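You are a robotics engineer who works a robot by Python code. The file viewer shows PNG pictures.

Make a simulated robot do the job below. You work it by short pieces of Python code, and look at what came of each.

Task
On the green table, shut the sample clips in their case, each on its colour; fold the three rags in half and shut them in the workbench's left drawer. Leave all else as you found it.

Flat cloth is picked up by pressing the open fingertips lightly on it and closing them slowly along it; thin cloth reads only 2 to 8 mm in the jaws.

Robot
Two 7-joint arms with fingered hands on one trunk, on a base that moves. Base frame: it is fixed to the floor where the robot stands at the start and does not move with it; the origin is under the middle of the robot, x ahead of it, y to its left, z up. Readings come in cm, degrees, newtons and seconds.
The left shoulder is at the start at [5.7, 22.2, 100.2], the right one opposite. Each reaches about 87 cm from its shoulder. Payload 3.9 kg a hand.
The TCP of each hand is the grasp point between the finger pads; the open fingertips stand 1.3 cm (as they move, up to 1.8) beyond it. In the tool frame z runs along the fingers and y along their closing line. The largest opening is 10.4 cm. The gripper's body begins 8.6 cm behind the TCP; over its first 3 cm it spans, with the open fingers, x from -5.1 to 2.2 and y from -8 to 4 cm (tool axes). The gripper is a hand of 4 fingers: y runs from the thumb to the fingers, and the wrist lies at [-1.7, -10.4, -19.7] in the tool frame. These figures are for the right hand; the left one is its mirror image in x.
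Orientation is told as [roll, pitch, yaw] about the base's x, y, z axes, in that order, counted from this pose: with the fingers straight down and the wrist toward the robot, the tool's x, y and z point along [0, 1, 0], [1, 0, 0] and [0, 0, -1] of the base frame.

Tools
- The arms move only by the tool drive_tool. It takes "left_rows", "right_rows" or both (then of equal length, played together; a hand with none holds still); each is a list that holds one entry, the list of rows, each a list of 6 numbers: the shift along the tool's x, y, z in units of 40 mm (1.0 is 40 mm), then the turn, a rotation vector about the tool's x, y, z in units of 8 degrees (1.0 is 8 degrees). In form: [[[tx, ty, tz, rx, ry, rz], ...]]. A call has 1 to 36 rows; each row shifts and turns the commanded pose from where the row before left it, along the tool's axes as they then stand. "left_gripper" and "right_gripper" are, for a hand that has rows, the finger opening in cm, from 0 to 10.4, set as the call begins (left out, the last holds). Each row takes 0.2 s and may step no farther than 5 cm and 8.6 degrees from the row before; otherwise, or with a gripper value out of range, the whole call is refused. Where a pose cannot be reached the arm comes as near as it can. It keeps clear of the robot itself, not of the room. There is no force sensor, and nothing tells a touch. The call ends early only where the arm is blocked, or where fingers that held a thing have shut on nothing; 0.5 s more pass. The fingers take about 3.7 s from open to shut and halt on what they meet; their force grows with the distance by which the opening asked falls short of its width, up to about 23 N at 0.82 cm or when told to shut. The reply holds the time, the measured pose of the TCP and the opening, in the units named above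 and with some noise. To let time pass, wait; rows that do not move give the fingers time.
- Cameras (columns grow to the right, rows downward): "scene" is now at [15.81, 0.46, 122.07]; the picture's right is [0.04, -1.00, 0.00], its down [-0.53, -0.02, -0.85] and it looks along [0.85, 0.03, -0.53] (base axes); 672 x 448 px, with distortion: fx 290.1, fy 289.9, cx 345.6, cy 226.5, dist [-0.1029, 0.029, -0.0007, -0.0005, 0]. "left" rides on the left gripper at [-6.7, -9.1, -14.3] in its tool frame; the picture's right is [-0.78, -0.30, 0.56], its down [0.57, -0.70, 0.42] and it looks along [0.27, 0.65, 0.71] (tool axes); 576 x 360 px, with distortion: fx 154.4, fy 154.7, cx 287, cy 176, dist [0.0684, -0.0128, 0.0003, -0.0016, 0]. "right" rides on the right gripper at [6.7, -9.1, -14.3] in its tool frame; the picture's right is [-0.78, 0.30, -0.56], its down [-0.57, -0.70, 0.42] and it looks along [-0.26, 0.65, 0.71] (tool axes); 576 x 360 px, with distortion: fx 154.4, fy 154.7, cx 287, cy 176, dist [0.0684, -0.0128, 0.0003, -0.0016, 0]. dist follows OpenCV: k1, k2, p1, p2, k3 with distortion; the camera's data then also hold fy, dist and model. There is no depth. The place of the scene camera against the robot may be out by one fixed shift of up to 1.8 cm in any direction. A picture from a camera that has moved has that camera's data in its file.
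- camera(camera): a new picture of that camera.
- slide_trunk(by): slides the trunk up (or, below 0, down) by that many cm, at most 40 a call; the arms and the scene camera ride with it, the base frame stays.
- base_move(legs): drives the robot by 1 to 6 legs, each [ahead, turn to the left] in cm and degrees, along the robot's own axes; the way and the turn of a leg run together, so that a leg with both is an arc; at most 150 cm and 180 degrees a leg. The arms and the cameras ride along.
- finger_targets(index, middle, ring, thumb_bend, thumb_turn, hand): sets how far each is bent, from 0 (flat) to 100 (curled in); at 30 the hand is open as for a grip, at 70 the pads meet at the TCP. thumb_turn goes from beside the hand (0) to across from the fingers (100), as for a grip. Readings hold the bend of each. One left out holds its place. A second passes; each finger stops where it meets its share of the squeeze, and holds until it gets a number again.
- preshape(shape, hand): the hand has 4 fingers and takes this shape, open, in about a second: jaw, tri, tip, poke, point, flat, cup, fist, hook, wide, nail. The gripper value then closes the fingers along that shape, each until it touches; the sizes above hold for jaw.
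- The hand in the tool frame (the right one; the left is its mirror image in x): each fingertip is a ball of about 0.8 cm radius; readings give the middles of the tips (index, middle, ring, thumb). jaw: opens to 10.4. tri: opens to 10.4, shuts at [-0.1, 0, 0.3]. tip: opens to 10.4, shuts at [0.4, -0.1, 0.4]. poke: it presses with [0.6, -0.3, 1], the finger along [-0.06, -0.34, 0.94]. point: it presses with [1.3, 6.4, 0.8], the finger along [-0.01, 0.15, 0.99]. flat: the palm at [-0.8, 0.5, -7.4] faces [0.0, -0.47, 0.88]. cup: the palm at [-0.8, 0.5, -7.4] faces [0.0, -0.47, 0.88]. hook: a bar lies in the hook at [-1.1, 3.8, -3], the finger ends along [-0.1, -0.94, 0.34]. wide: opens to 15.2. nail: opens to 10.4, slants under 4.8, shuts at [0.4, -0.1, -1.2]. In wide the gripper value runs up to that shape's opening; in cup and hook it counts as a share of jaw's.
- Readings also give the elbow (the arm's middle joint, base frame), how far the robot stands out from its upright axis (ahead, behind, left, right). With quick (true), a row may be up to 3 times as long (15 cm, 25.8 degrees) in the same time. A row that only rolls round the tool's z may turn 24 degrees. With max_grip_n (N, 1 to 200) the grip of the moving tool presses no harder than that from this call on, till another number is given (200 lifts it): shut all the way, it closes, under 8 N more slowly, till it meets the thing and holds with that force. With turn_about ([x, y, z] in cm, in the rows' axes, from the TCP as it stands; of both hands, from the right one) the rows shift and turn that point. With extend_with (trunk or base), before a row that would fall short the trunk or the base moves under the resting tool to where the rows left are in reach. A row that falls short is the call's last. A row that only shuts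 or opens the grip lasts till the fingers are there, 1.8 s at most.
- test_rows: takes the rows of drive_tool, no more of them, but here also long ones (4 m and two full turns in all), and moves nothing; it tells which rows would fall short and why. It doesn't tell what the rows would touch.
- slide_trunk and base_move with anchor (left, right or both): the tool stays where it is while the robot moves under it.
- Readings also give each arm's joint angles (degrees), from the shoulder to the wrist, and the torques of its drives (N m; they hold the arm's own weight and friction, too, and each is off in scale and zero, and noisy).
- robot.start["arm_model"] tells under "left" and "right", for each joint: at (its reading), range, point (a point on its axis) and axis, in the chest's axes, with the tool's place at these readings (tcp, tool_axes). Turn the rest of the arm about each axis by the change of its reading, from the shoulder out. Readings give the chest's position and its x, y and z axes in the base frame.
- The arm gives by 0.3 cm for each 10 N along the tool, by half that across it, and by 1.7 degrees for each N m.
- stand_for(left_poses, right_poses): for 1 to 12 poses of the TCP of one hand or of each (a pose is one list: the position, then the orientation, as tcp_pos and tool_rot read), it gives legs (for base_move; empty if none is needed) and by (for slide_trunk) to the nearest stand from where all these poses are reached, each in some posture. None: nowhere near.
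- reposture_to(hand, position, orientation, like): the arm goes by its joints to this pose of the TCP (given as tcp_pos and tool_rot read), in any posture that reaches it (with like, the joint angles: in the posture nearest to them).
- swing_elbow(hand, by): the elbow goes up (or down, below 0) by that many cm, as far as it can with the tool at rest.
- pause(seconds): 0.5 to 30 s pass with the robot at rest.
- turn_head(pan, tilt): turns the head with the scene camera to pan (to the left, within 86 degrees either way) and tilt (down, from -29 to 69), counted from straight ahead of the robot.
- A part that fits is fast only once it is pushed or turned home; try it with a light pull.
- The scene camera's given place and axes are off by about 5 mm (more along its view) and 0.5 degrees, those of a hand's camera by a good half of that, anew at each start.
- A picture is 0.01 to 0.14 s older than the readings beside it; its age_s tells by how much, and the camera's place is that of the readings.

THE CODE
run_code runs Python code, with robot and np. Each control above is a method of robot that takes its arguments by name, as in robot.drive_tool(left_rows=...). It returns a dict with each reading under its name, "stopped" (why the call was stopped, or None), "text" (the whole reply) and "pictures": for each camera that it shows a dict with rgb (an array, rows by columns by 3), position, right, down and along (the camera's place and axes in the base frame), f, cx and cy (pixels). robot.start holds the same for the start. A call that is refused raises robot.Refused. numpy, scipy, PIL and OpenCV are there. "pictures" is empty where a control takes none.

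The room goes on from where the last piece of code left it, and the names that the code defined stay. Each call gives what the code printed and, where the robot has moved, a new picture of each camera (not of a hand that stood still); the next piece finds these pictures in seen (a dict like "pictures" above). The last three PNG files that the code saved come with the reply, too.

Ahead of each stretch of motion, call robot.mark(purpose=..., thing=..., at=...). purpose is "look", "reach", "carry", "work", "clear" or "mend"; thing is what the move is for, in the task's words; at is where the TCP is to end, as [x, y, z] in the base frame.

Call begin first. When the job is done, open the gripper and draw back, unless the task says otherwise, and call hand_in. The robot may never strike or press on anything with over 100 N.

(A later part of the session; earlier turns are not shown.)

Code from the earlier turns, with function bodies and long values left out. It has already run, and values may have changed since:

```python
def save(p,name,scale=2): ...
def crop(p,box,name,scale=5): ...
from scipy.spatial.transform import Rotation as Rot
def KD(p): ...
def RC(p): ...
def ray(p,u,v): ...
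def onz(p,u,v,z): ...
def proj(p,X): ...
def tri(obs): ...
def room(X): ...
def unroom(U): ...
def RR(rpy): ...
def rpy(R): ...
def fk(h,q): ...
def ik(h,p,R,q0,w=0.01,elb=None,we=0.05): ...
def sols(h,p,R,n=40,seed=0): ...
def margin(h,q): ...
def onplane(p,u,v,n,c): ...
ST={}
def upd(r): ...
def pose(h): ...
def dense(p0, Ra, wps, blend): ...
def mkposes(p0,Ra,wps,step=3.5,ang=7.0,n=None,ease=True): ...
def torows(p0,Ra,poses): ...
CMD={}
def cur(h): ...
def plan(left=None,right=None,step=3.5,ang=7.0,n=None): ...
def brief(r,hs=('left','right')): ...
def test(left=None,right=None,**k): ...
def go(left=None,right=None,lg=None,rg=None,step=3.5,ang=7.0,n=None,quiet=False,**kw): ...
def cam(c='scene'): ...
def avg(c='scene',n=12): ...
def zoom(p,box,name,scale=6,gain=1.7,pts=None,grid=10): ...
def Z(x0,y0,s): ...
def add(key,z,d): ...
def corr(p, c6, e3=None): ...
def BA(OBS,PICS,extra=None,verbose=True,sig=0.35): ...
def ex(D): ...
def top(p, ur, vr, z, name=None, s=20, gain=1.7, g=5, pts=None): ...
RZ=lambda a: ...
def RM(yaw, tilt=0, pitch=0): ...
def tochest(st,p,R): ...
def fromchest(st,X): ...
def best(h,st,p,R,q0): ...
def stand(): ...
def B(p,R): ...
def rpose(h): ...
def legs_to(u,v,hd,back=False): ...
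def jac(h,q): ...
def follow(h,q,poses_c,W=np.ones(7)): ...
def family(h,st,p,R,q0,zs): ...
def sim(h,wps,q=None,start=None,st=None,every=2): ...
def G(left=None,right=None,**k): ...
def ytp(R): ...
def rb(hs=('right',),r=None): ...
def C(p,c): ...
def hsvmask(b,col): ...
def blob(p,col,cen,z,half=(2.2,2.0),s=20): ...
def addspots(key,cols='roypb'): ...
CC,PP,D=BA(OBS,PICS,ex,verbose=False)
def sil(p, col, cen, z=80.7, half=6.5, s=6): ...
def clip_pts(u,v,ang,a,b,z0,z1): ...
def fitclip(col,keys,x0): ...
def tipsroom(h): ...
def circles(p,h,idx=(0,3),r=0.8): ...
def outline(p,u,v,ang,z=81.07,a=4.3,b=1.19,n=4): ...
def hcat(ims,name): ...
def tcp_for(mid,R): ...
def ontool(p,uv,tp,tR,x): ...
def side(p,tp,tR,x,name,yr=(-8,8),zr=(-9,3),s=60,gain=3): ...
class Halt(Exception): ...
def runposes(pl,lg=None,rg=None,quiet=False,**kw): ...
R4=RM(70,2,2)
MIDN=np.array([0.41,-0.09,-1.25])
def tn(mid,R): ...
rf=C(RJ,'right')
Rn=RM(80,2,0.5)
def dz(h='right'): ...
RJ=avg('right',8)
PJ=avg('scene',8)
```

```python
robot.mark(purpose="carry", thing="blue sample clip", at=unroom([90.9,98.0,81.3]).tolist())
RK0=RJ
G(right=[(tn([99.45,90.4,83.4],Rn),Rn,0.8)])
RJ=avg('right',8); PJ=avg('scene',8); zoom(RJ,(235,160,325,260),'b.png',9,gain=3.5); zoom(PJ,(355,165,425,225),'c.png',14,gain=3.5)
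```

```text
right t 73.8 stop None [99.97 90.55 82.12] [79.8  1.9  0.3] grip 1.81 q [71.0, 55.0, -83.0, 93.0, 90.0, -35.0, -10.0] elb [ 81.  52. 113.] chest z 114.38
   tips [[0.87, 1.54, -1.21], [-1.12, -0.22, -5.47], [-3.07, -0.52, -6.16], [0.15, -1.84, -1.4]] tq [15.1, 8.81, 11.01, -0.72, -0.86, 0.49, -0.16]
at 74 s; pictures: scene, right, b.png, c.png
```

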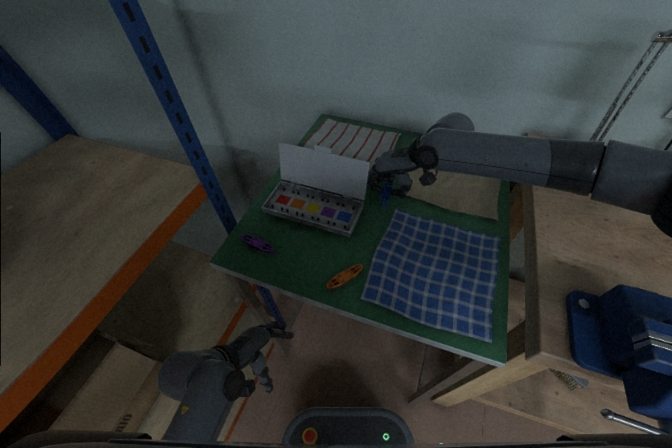

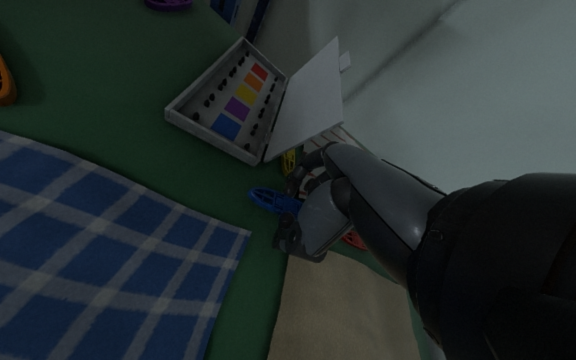

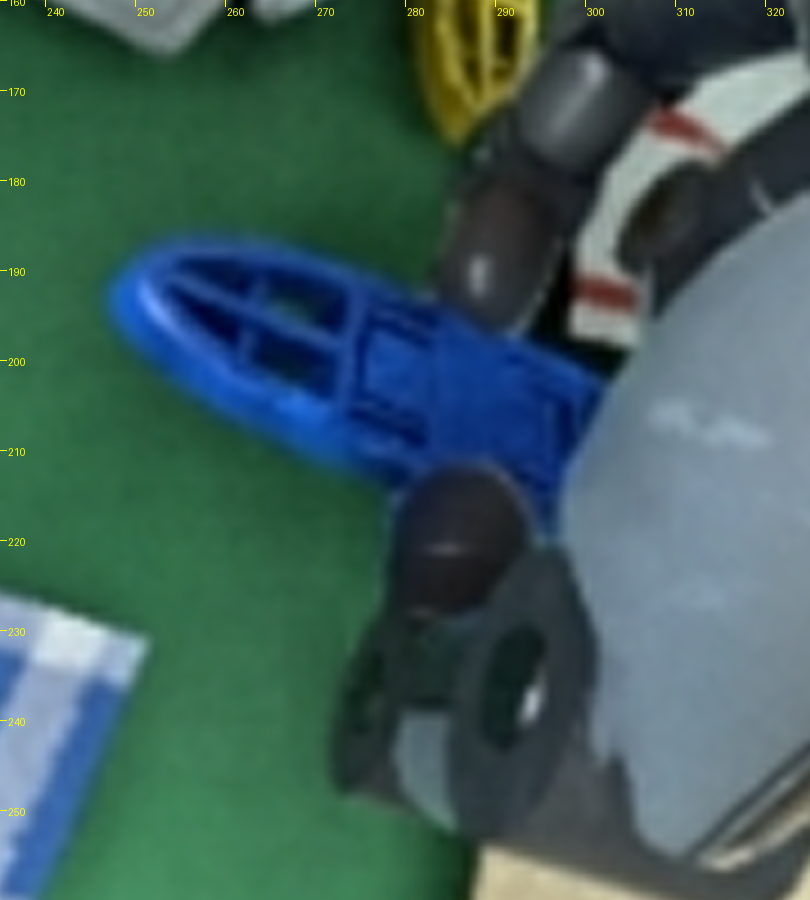

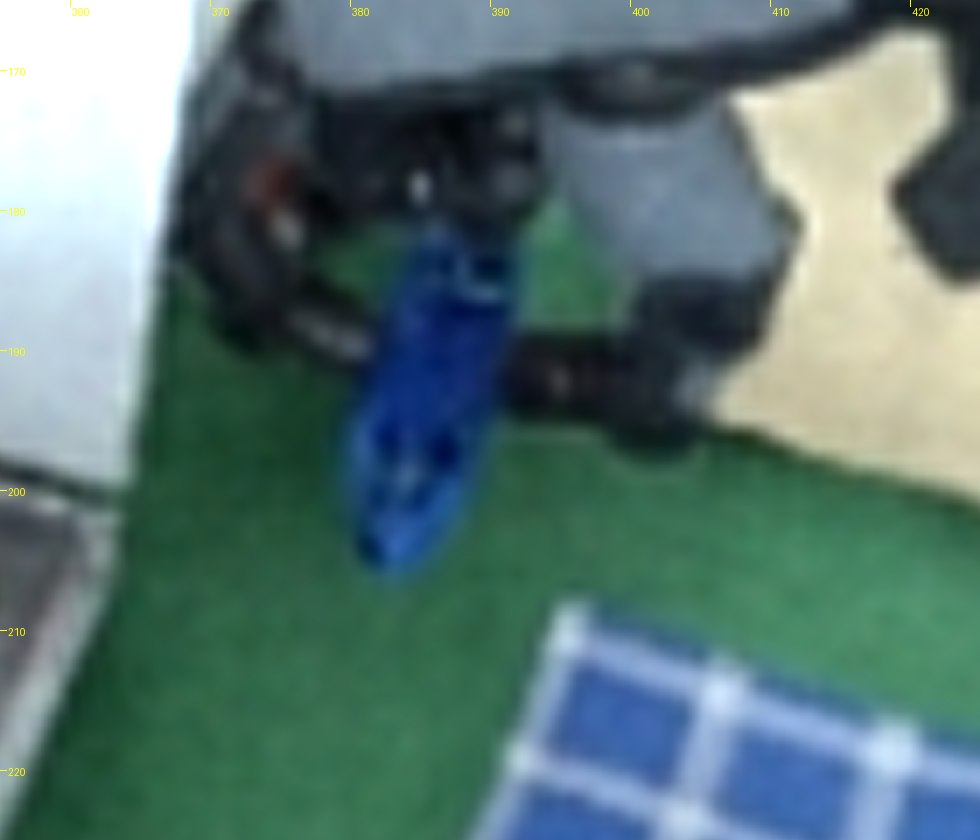

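```python
print(ST['t'])
rk=C(RK0,'right')
top(rk,(93,105),(86,95),81.07,'a.png',s=70,gain=3.2,g=1)
pK,RK=np.array([100.01,90.8,79.86]),RM(79.7,1.9,0.4)
Rs=RM(77,2,-6)
G(right=[(tn([99.0,88.3,84.5],Rn),Rn,1.5),(tn([93.0,88.5,84.6],Rn),Rn,2.2),(tn([90.6,91.5,84.6],Rs),Rs,2.2),(tn([90.5,97.7,84.2],Rs),Rs,2.0)])
RJ=avg('right',10); PJ=avg('scene',10); zoom(RJ,(215,140,335,270),'b.png',8,gain=3); zoom(PJ,(300,170,390,245),'c.png',12,gain=3)
```

```text
73.8
right t 76.5 stop None [91.   97.72 82.91] [76.7  2.  -6. ] grip 1.73 q [74.0, 46.0, -85.0, 101.0, 68.0, -44.0, 21.0] elb [ 82.  56. 113.] chest z 114.86
   tips [[0.76, 1.42, -1.24], [-1.12, -0.22, -5.47], [-3.07, -0.52, -6.16], [-0.06, -1.84, -1.3]] tq [13.81, 7.18, 10.91, -0.12, -1.29, 0.58, -0.15]
at 77 s; pictures: scene, right, a.png, b.png, c.png
```

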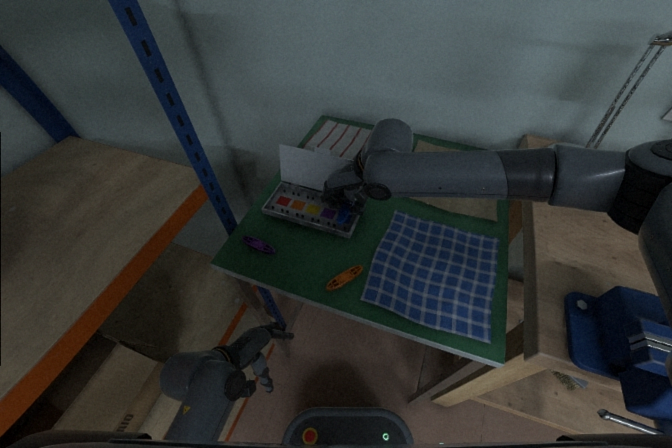

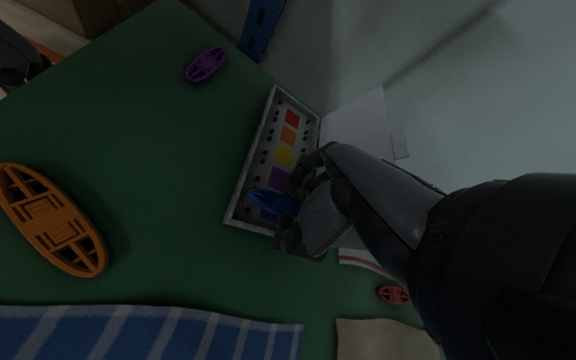

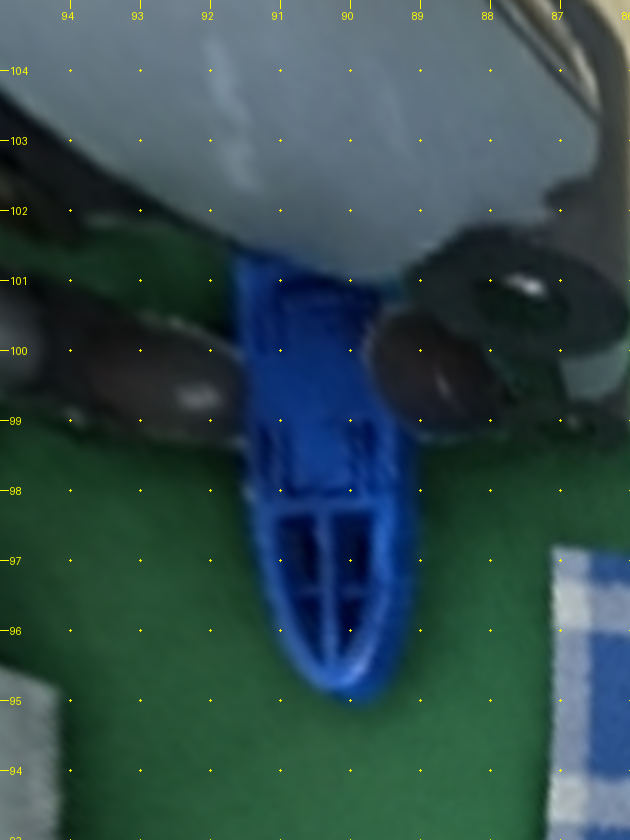

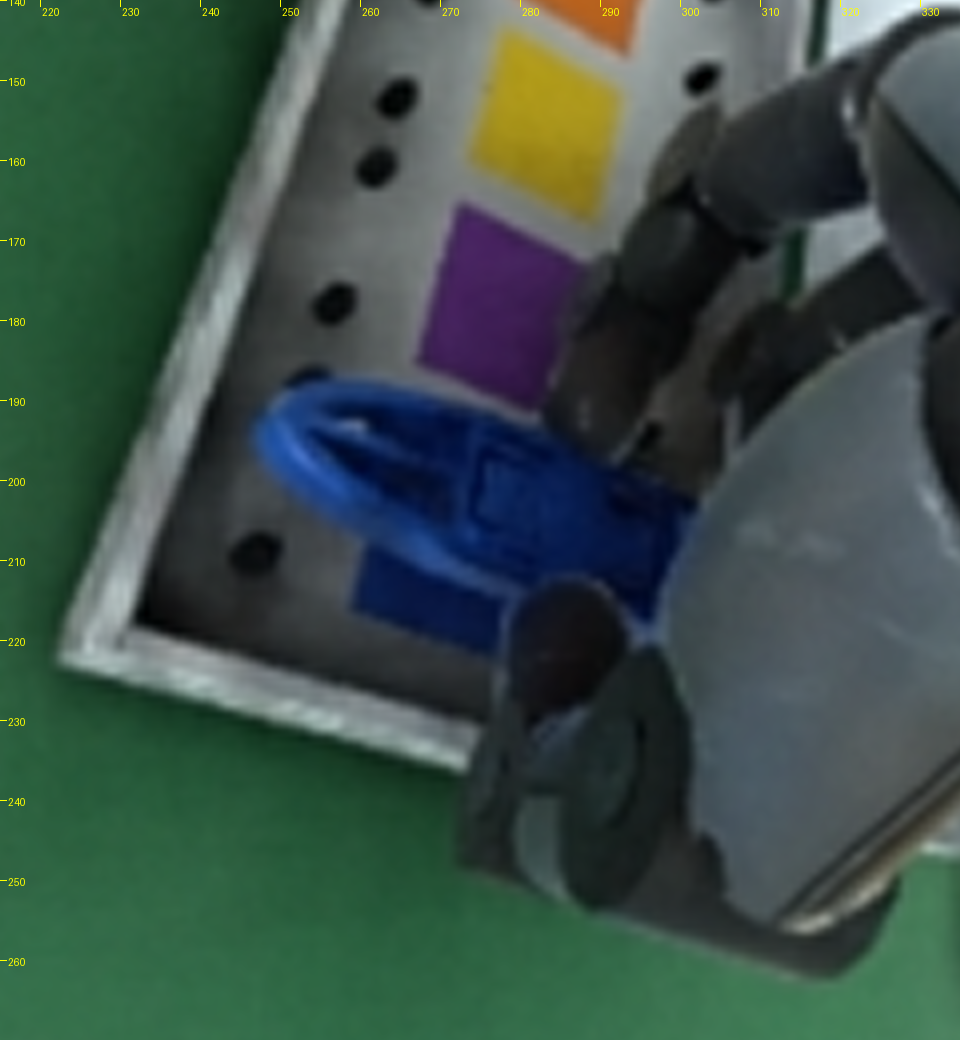

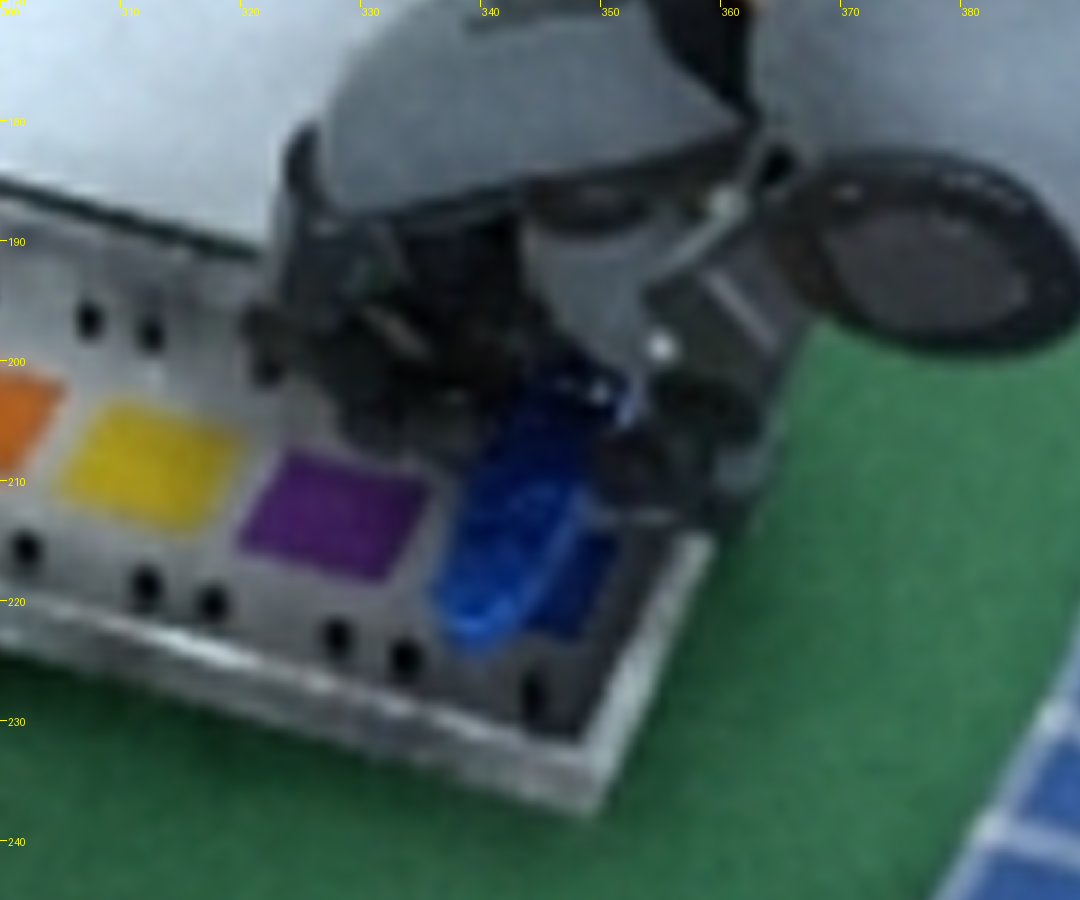

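```python
def asif(pnew,pold):
    q=dict(pold); q['rgb']=pnew['rgb']; q['rgbf']=pnew['rgbf']; return q
def ell(u,v,ang,a=4.3,b=1.17,n=5): return [room(x) for x in clip_pts(u,v,ang,a,b,0,0)[:80:n]]
i1=top(C(asif(RJ,RK0),'right'),(94,102),(87.5,93),81.07,'a.png',s=100,gain=4,g=1,pts=ell(99.4,90.3,1.5)+[(99.4+t*np.cos(.026),90.3+t*np.sin(.026)) for t in (-4,-3,-2,-1,0)])
i0=top(rk,(94,102),(87.5,93),81.07,'a.png',s=100,gain=4,g=1,pts=ell(99.42,90.45,2))
hcat([i0,i1],'a.png')
rf=C(RJ,'right')
for c in 'roy': print(c,blob(rf,c,room(D['s'+c]),80.97,half=(2.3,2.2))[0]-room(D['s'+c]))
top(rf,(84,97),(93,112),80.97,'b.png',s=55,gain=3,g=1);
```

```text
r [-0.12 -0.14 -0.  ]
o [-0.13 -0.09 -0.  ]
y [-0.13 -0.08 -0.  ]
at 77 s; pictures: a.png, b.png
```

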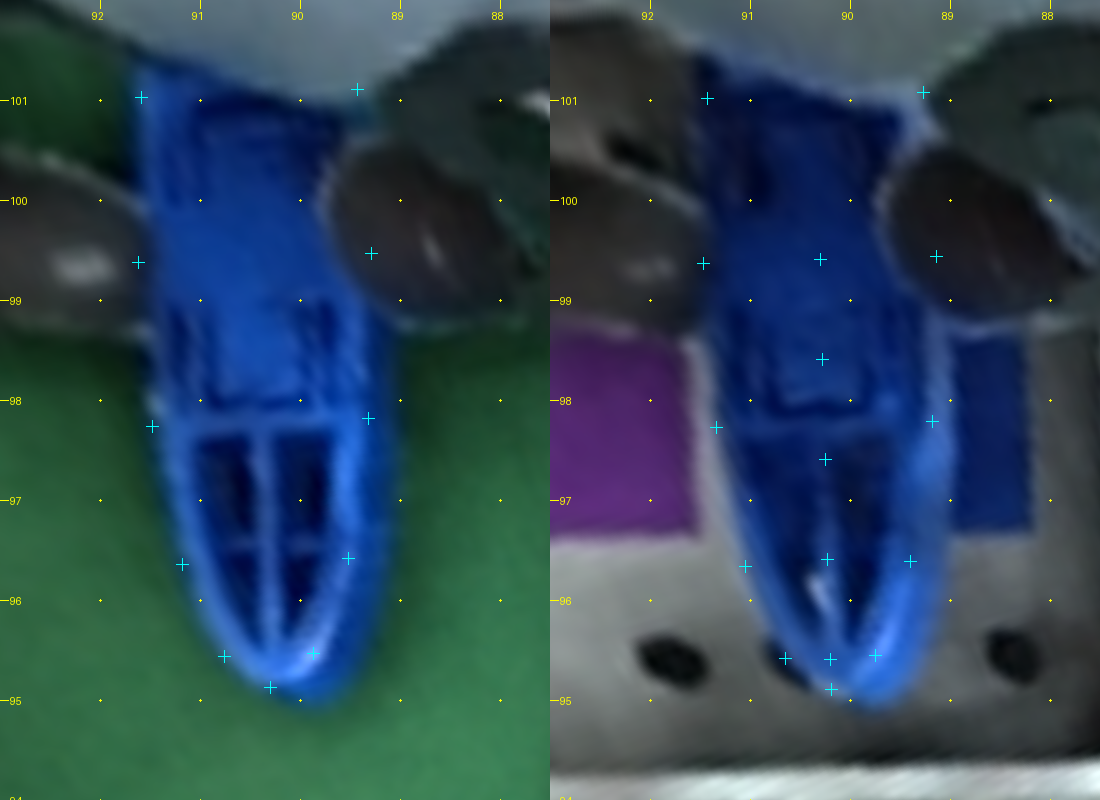

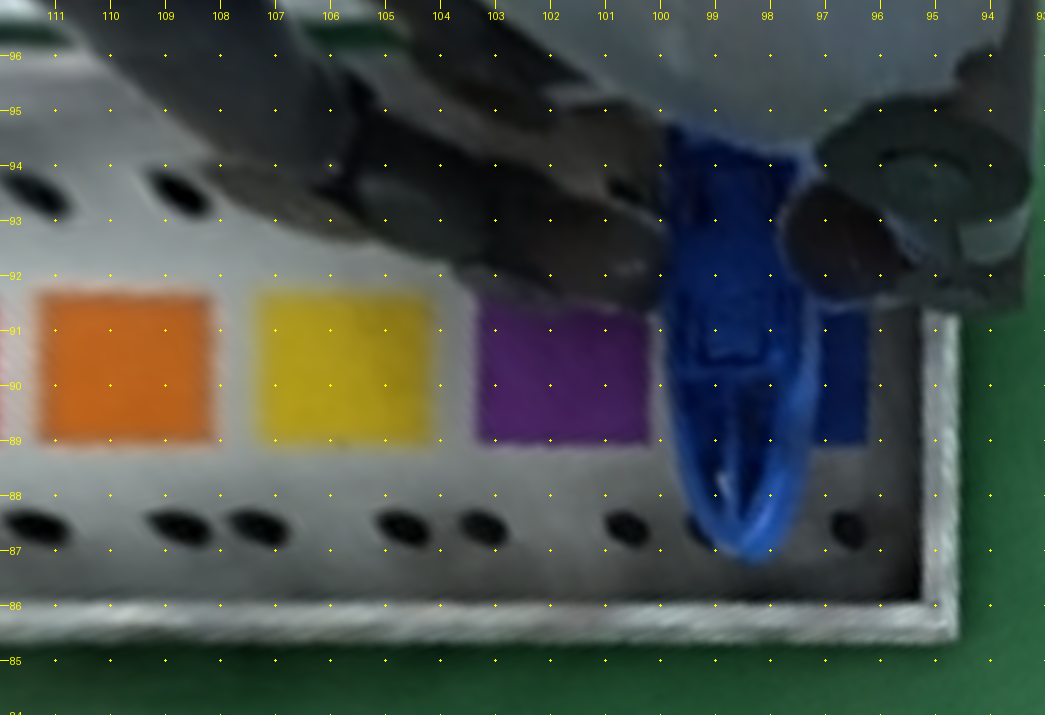

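```python
RX=lambda a:Rot.from_euler('x',a,degrees=True).as_matrix()
def held(pK,RK,u,v,ang):
    # clip bottom centre and clip axes in the tool frame
    return RK.T@(np.array([u,v,80.22])-pK), RK.T@RZ(ang)
def place_pose(H,u,v,zb,ang=0,roll=0):
    c,Rc=H; R=RZ(ang)@RX(roll)@Rc.T; return np.array([u,v,zb])-R@c,R
H=held(pK,RK,99.4,90.3,1.5)
p1,R1=place_pose(H,90.32,97.74,80.97+1.1,0,-10); p2,R2=place_pose(H,90.32,97.74,80.97+0.5,0,-10)
print(p2,ytp(R2))
G(right=[(p1,R1,0.5),(p2,R2,0.2)],ang=2)
print('dev',dz())
RJ=avg('right',10); PJ=avg('scene',10); zoom(RJ,(215,140,335,270),'b.png',8,gain=3); zoom(PJ,(300,170,390,245),'c.png',12,gain=3)
rf=C(RJ,'right')
for c in 'oy': print(c,blob(rf,c,room(D['s'+c]),80.97,half=(2.3,2.2))[0]-room(D['s'+c]))
top(rf,(84,97),(93,105),81.5,'a.png',s=70,gain=3.5,g=1);
```

```text
[90.94 98.15 81.03] [78.7   3.91 -9.41]
right t 78.0 stop None [91.04 98.32 81.11] [78.5  4.2 -9.3] grip 1.76 q [76.0, 42.0, -88.0, 97.0, 68.0, -46.0, 20.0] elb [ 82.  59. 112.] chest z 114.53
   tips [[0.76, 1.42, -1.24], [-1.12, -0.22, -5.47], [-3.07, -0.52, -6.16], [-0.06, -1.84, -1.3]] tq [13.88, 7.04, 9.36, -0.34, -0.96, 0.34, -0.14]
dev [0.1  0.17 0.08]
o [-0.15 -0.09 -0.  ]
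y [-0.16 -0.03 -0.  ]
at 78 s; pictures: scene, right, b.png, c.png, a.png
```

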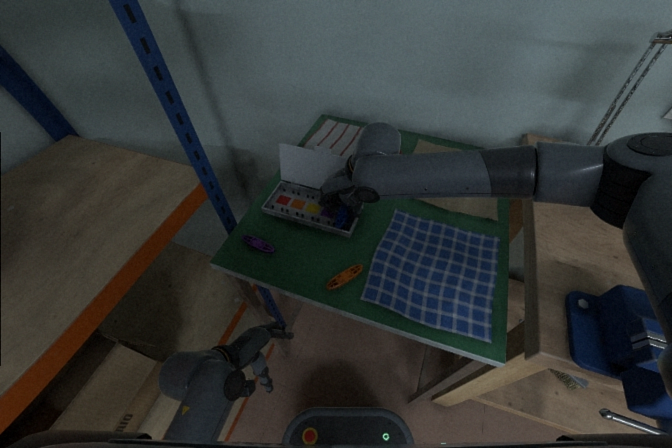

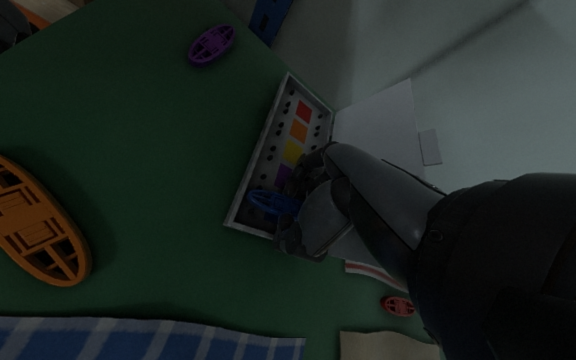

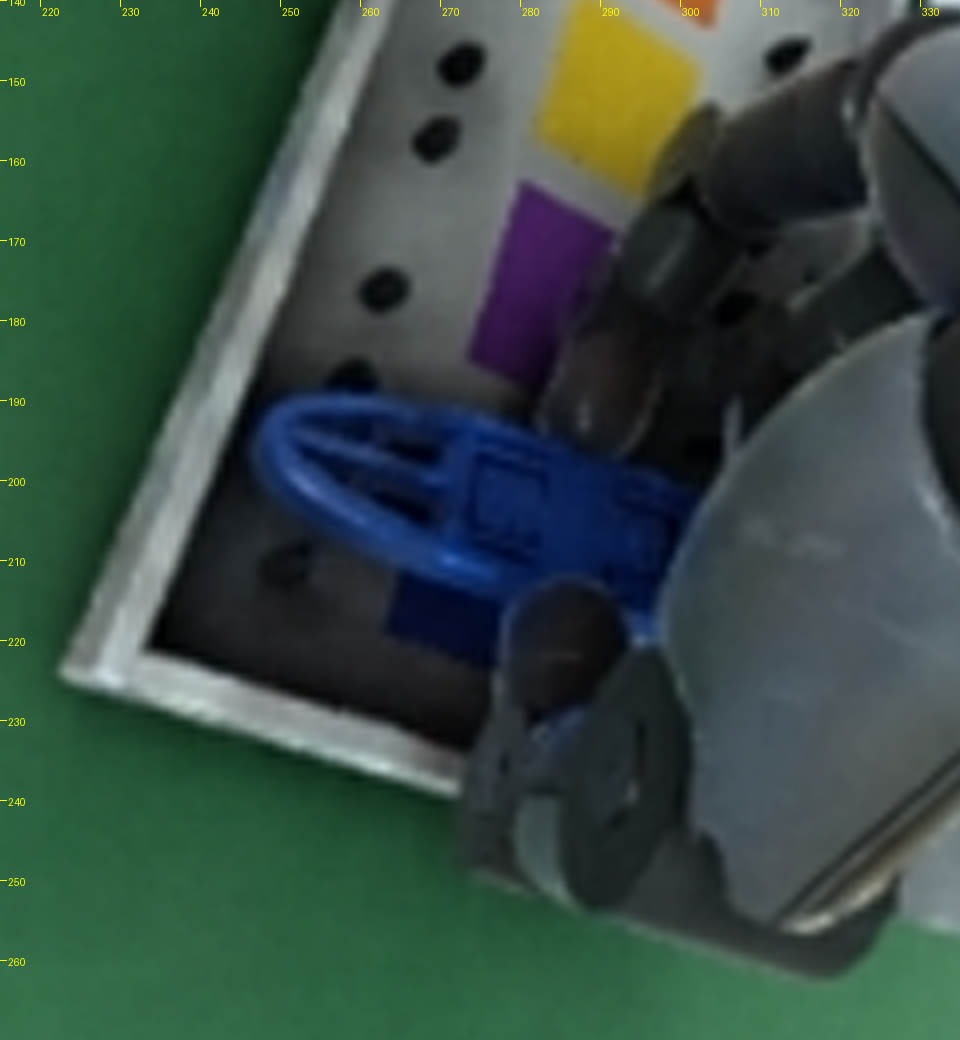

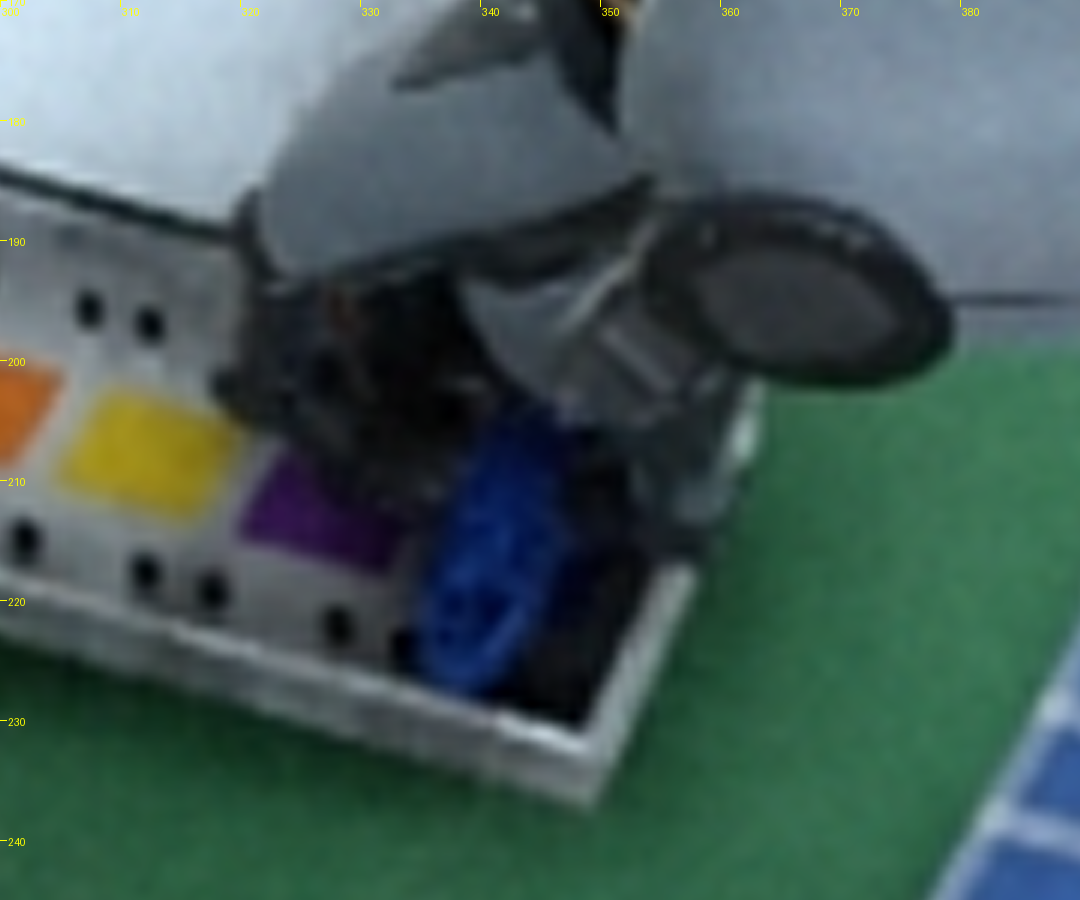

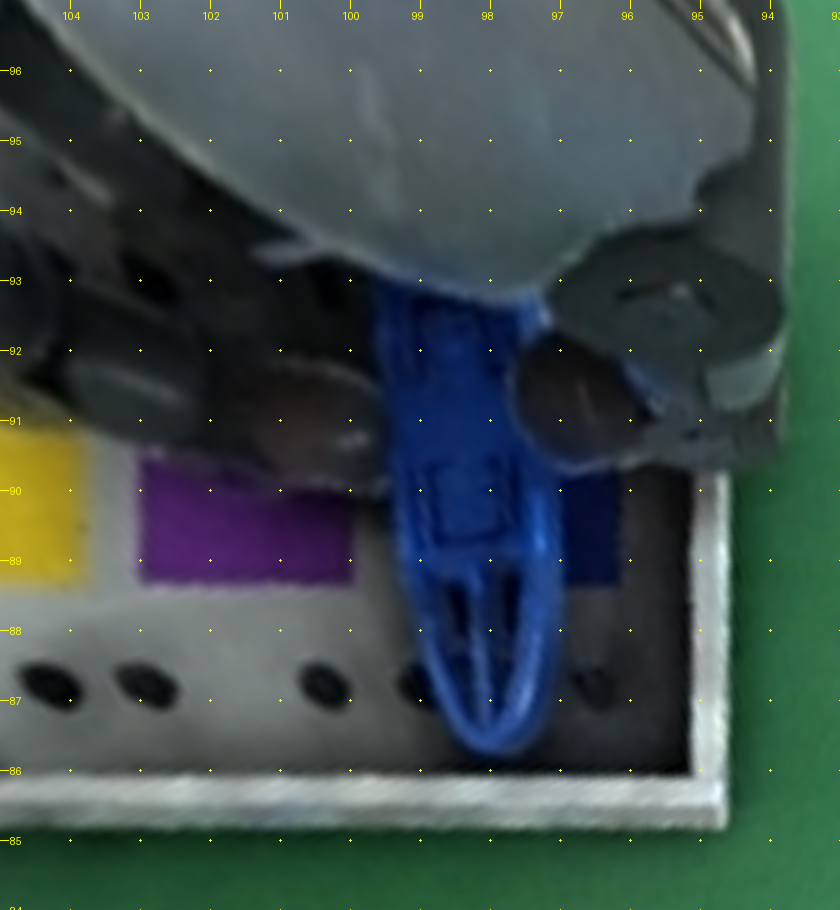

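```python
p2,R2=place_pose(H,90.25,97.5,80.97+0.38,-1,-10)
G(right=[(p2,R2,0.15)],ang=2)
print('dev',dz())
RJ=avg('right',10); PJ=avg('scene',10); zoom(RJ,(215,140,335,270),'b.png',8,gain=3); zoom(PJ,(300,170,390,245),'c.png',12,gain=3)
rf=C(RJ,'right')
hcat([top(rf,(84,95),(94,102),z,'a.png',s=70,gain=4,g=1) for z in (81.3,82.2)],'a.png')
```

```text
right t 78.7 stop None [91.   98.2  81.04] [77.7  4.2 -9.1] grip 1.78 q [75.0, 42.0, -88.0, 98.0, 67.0, -46.0, 21.0] elb [ 82.  58. 112.] chest z 114.55
   tips [[0.76, 1.42, -1.24], [-1.12, -0.22, -5.47], [-3.07, -0.52, -6.16], [-0.06, -1.84, -1.3]] tq [12.2, 6.96, 8.57, -0.27, -0.91, -0.03, -0.13]
dev [0.12 0.3  0.13]
at 79 s; pictures: scene, b.png, c.png, a.png
```

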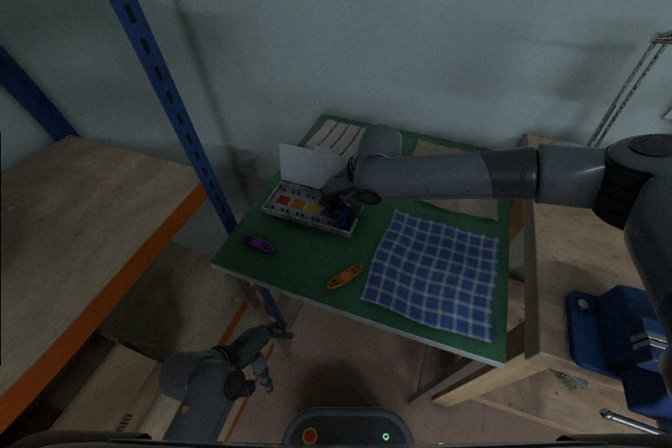

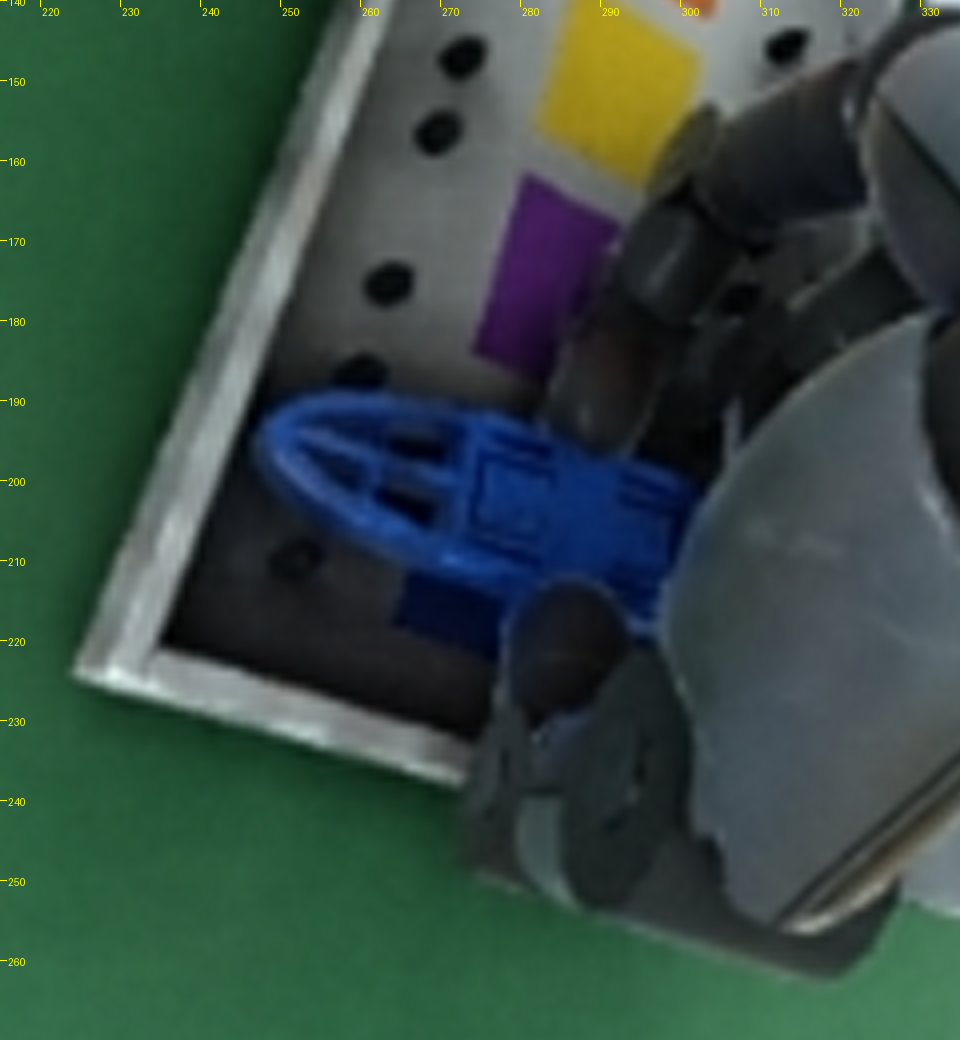

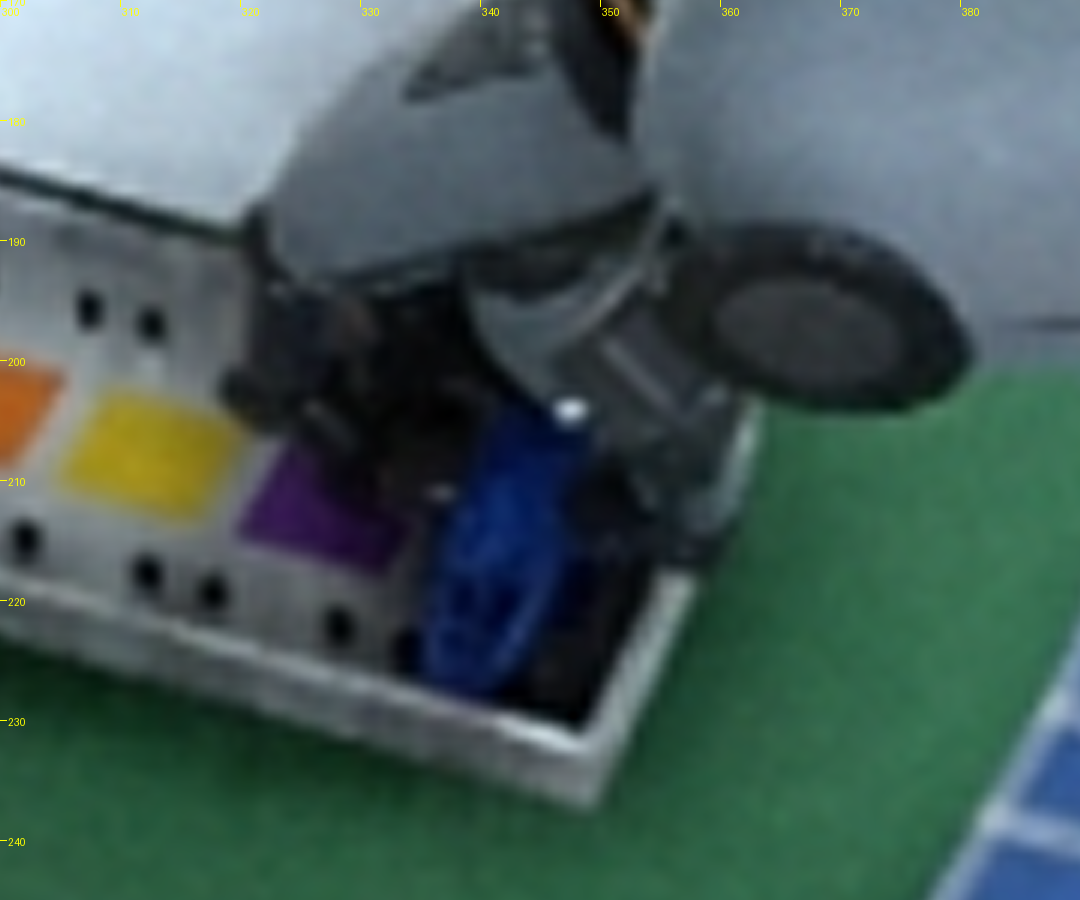

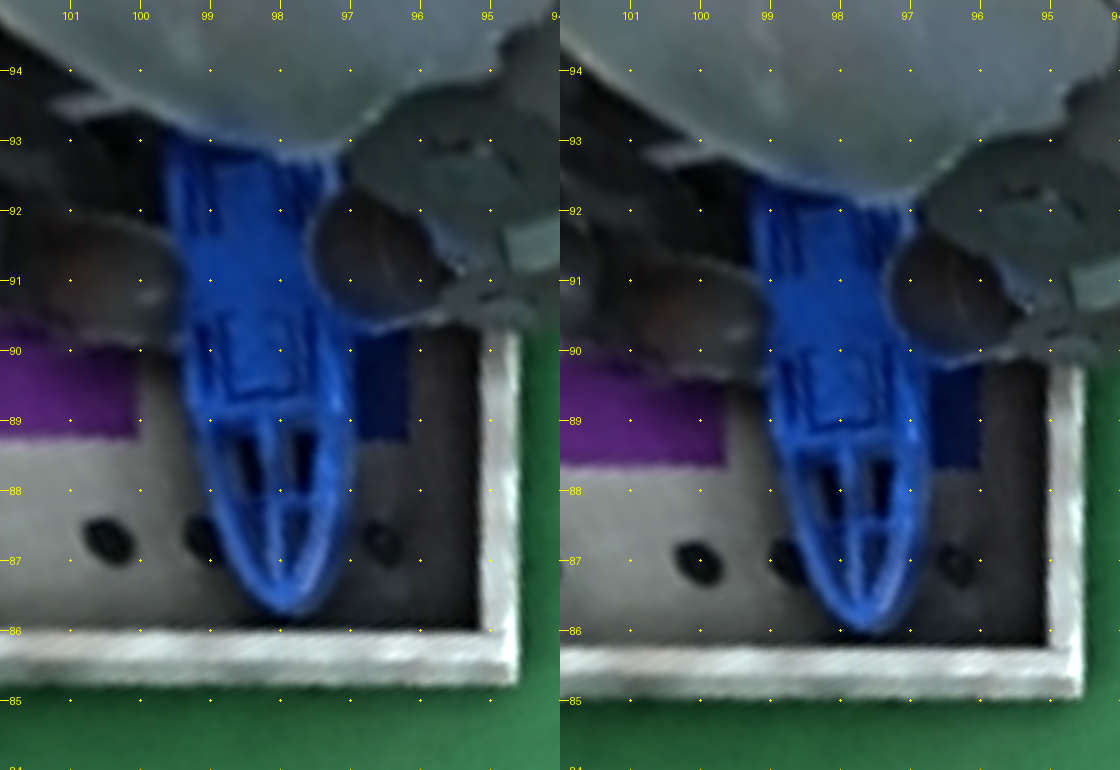

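```python
robot.mark(purpose="clear", thing="blue sample clip", at=unroom([91,98.4,84.5]).tolist())
G(right=[(p2+[0,0.25,0.2],R2,0.12),(p2+[0,0.45,0.45],R2,0.16)],rg=2.9)
RJ=avg('right',6); zoom(RJ,(215,140,335,270),'b.png',7,gain=3)
rf=C(RJ,'right'); top(rf,(84,95),(94,102),81.8,'a.png',s=70,gain=4,g=1);
```

```text
right t 80.4 stop None [90.97 98.54 81.27] [77.7  4.2 -9.3] grip 2.89 q [76.0, 42.0, -88.0, 98.0, 67.0, -46.0, 21.0] elb [ 82.  59. 112.] chest z 114.54
   tips [[0.92, 2.06, -1.08], [-0.98, -0.21, -4.64], [-2.95, -0.71, -5.51], [-0.04, -2.38, -1.33]] tq [14.46, 6.11, 10.66, -0.35, -1.2, 0.4, -0.14]
at 80 s; pictures: scene, right, b.png, a.png
```

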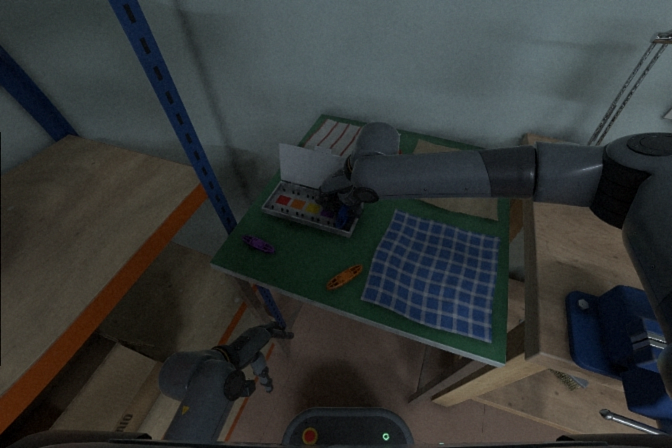

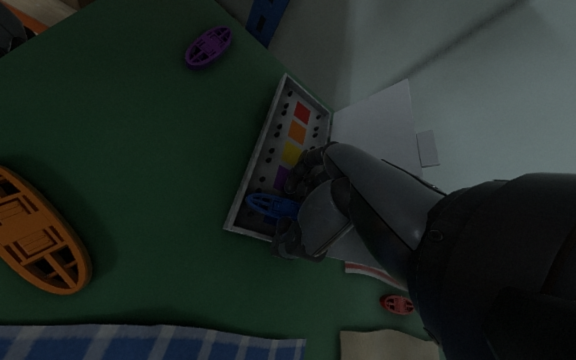

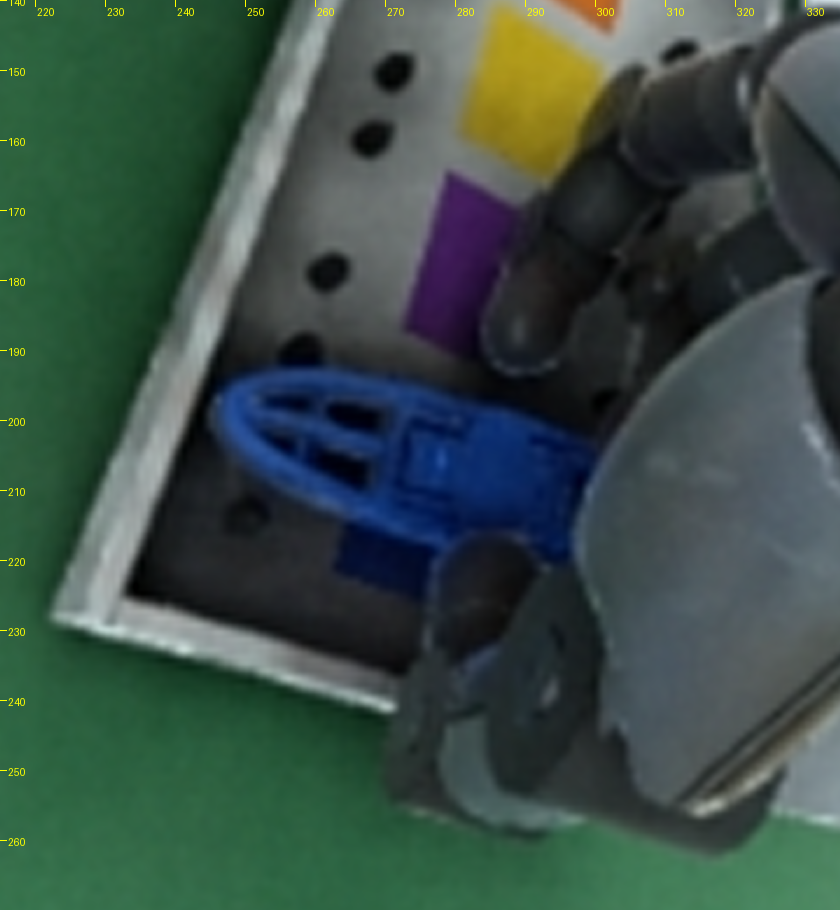

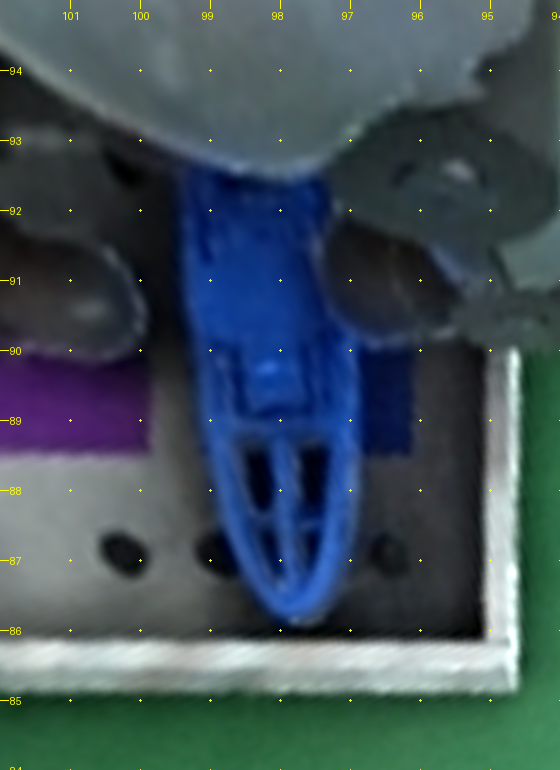

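```python
G(right=[(p2+[0,0.2,0.9],R2,0.2),(p2+[-0.3,0.2,4.0],R2,1.2)],rg=3.6)
RJ=avg('right',10); PJ=avg('scene',10); zoom(RJ,(215,140,335,270),'b.png',7,gain=3); zoom(PJ,(300,170,390,245),'c.png',12,gain=3)
rf=C(RJ,'right'); hcat([top(p,(84,96),(93,103),81.8,'a.png',s=60,gain=4,g=1) for p in (rf,C(PJ,'scene'))],'a.png');
```

```text
right t 82.0 stop None [90.72 98.24 84.77] [77.7  4.2 -9.3] grip 3.56 q [78.0, 44.0, -86.0, 101.0, 70.0, -49.0, 21.0] elb [ 82.  58. 114.] chest z 114.54
   tips [[0.87, 2.54, -1.13], [-0.98, -0.21, -4.64], [-2.98, -0.66, -5.39], [-0.01, -2.7, -1.33]] tq [14.57, 6.15, 11.06, -0.94, -1.09, 0.28, -0.21]
at 82 s; pictures: scene, right, b.png, c.png, a.png
```

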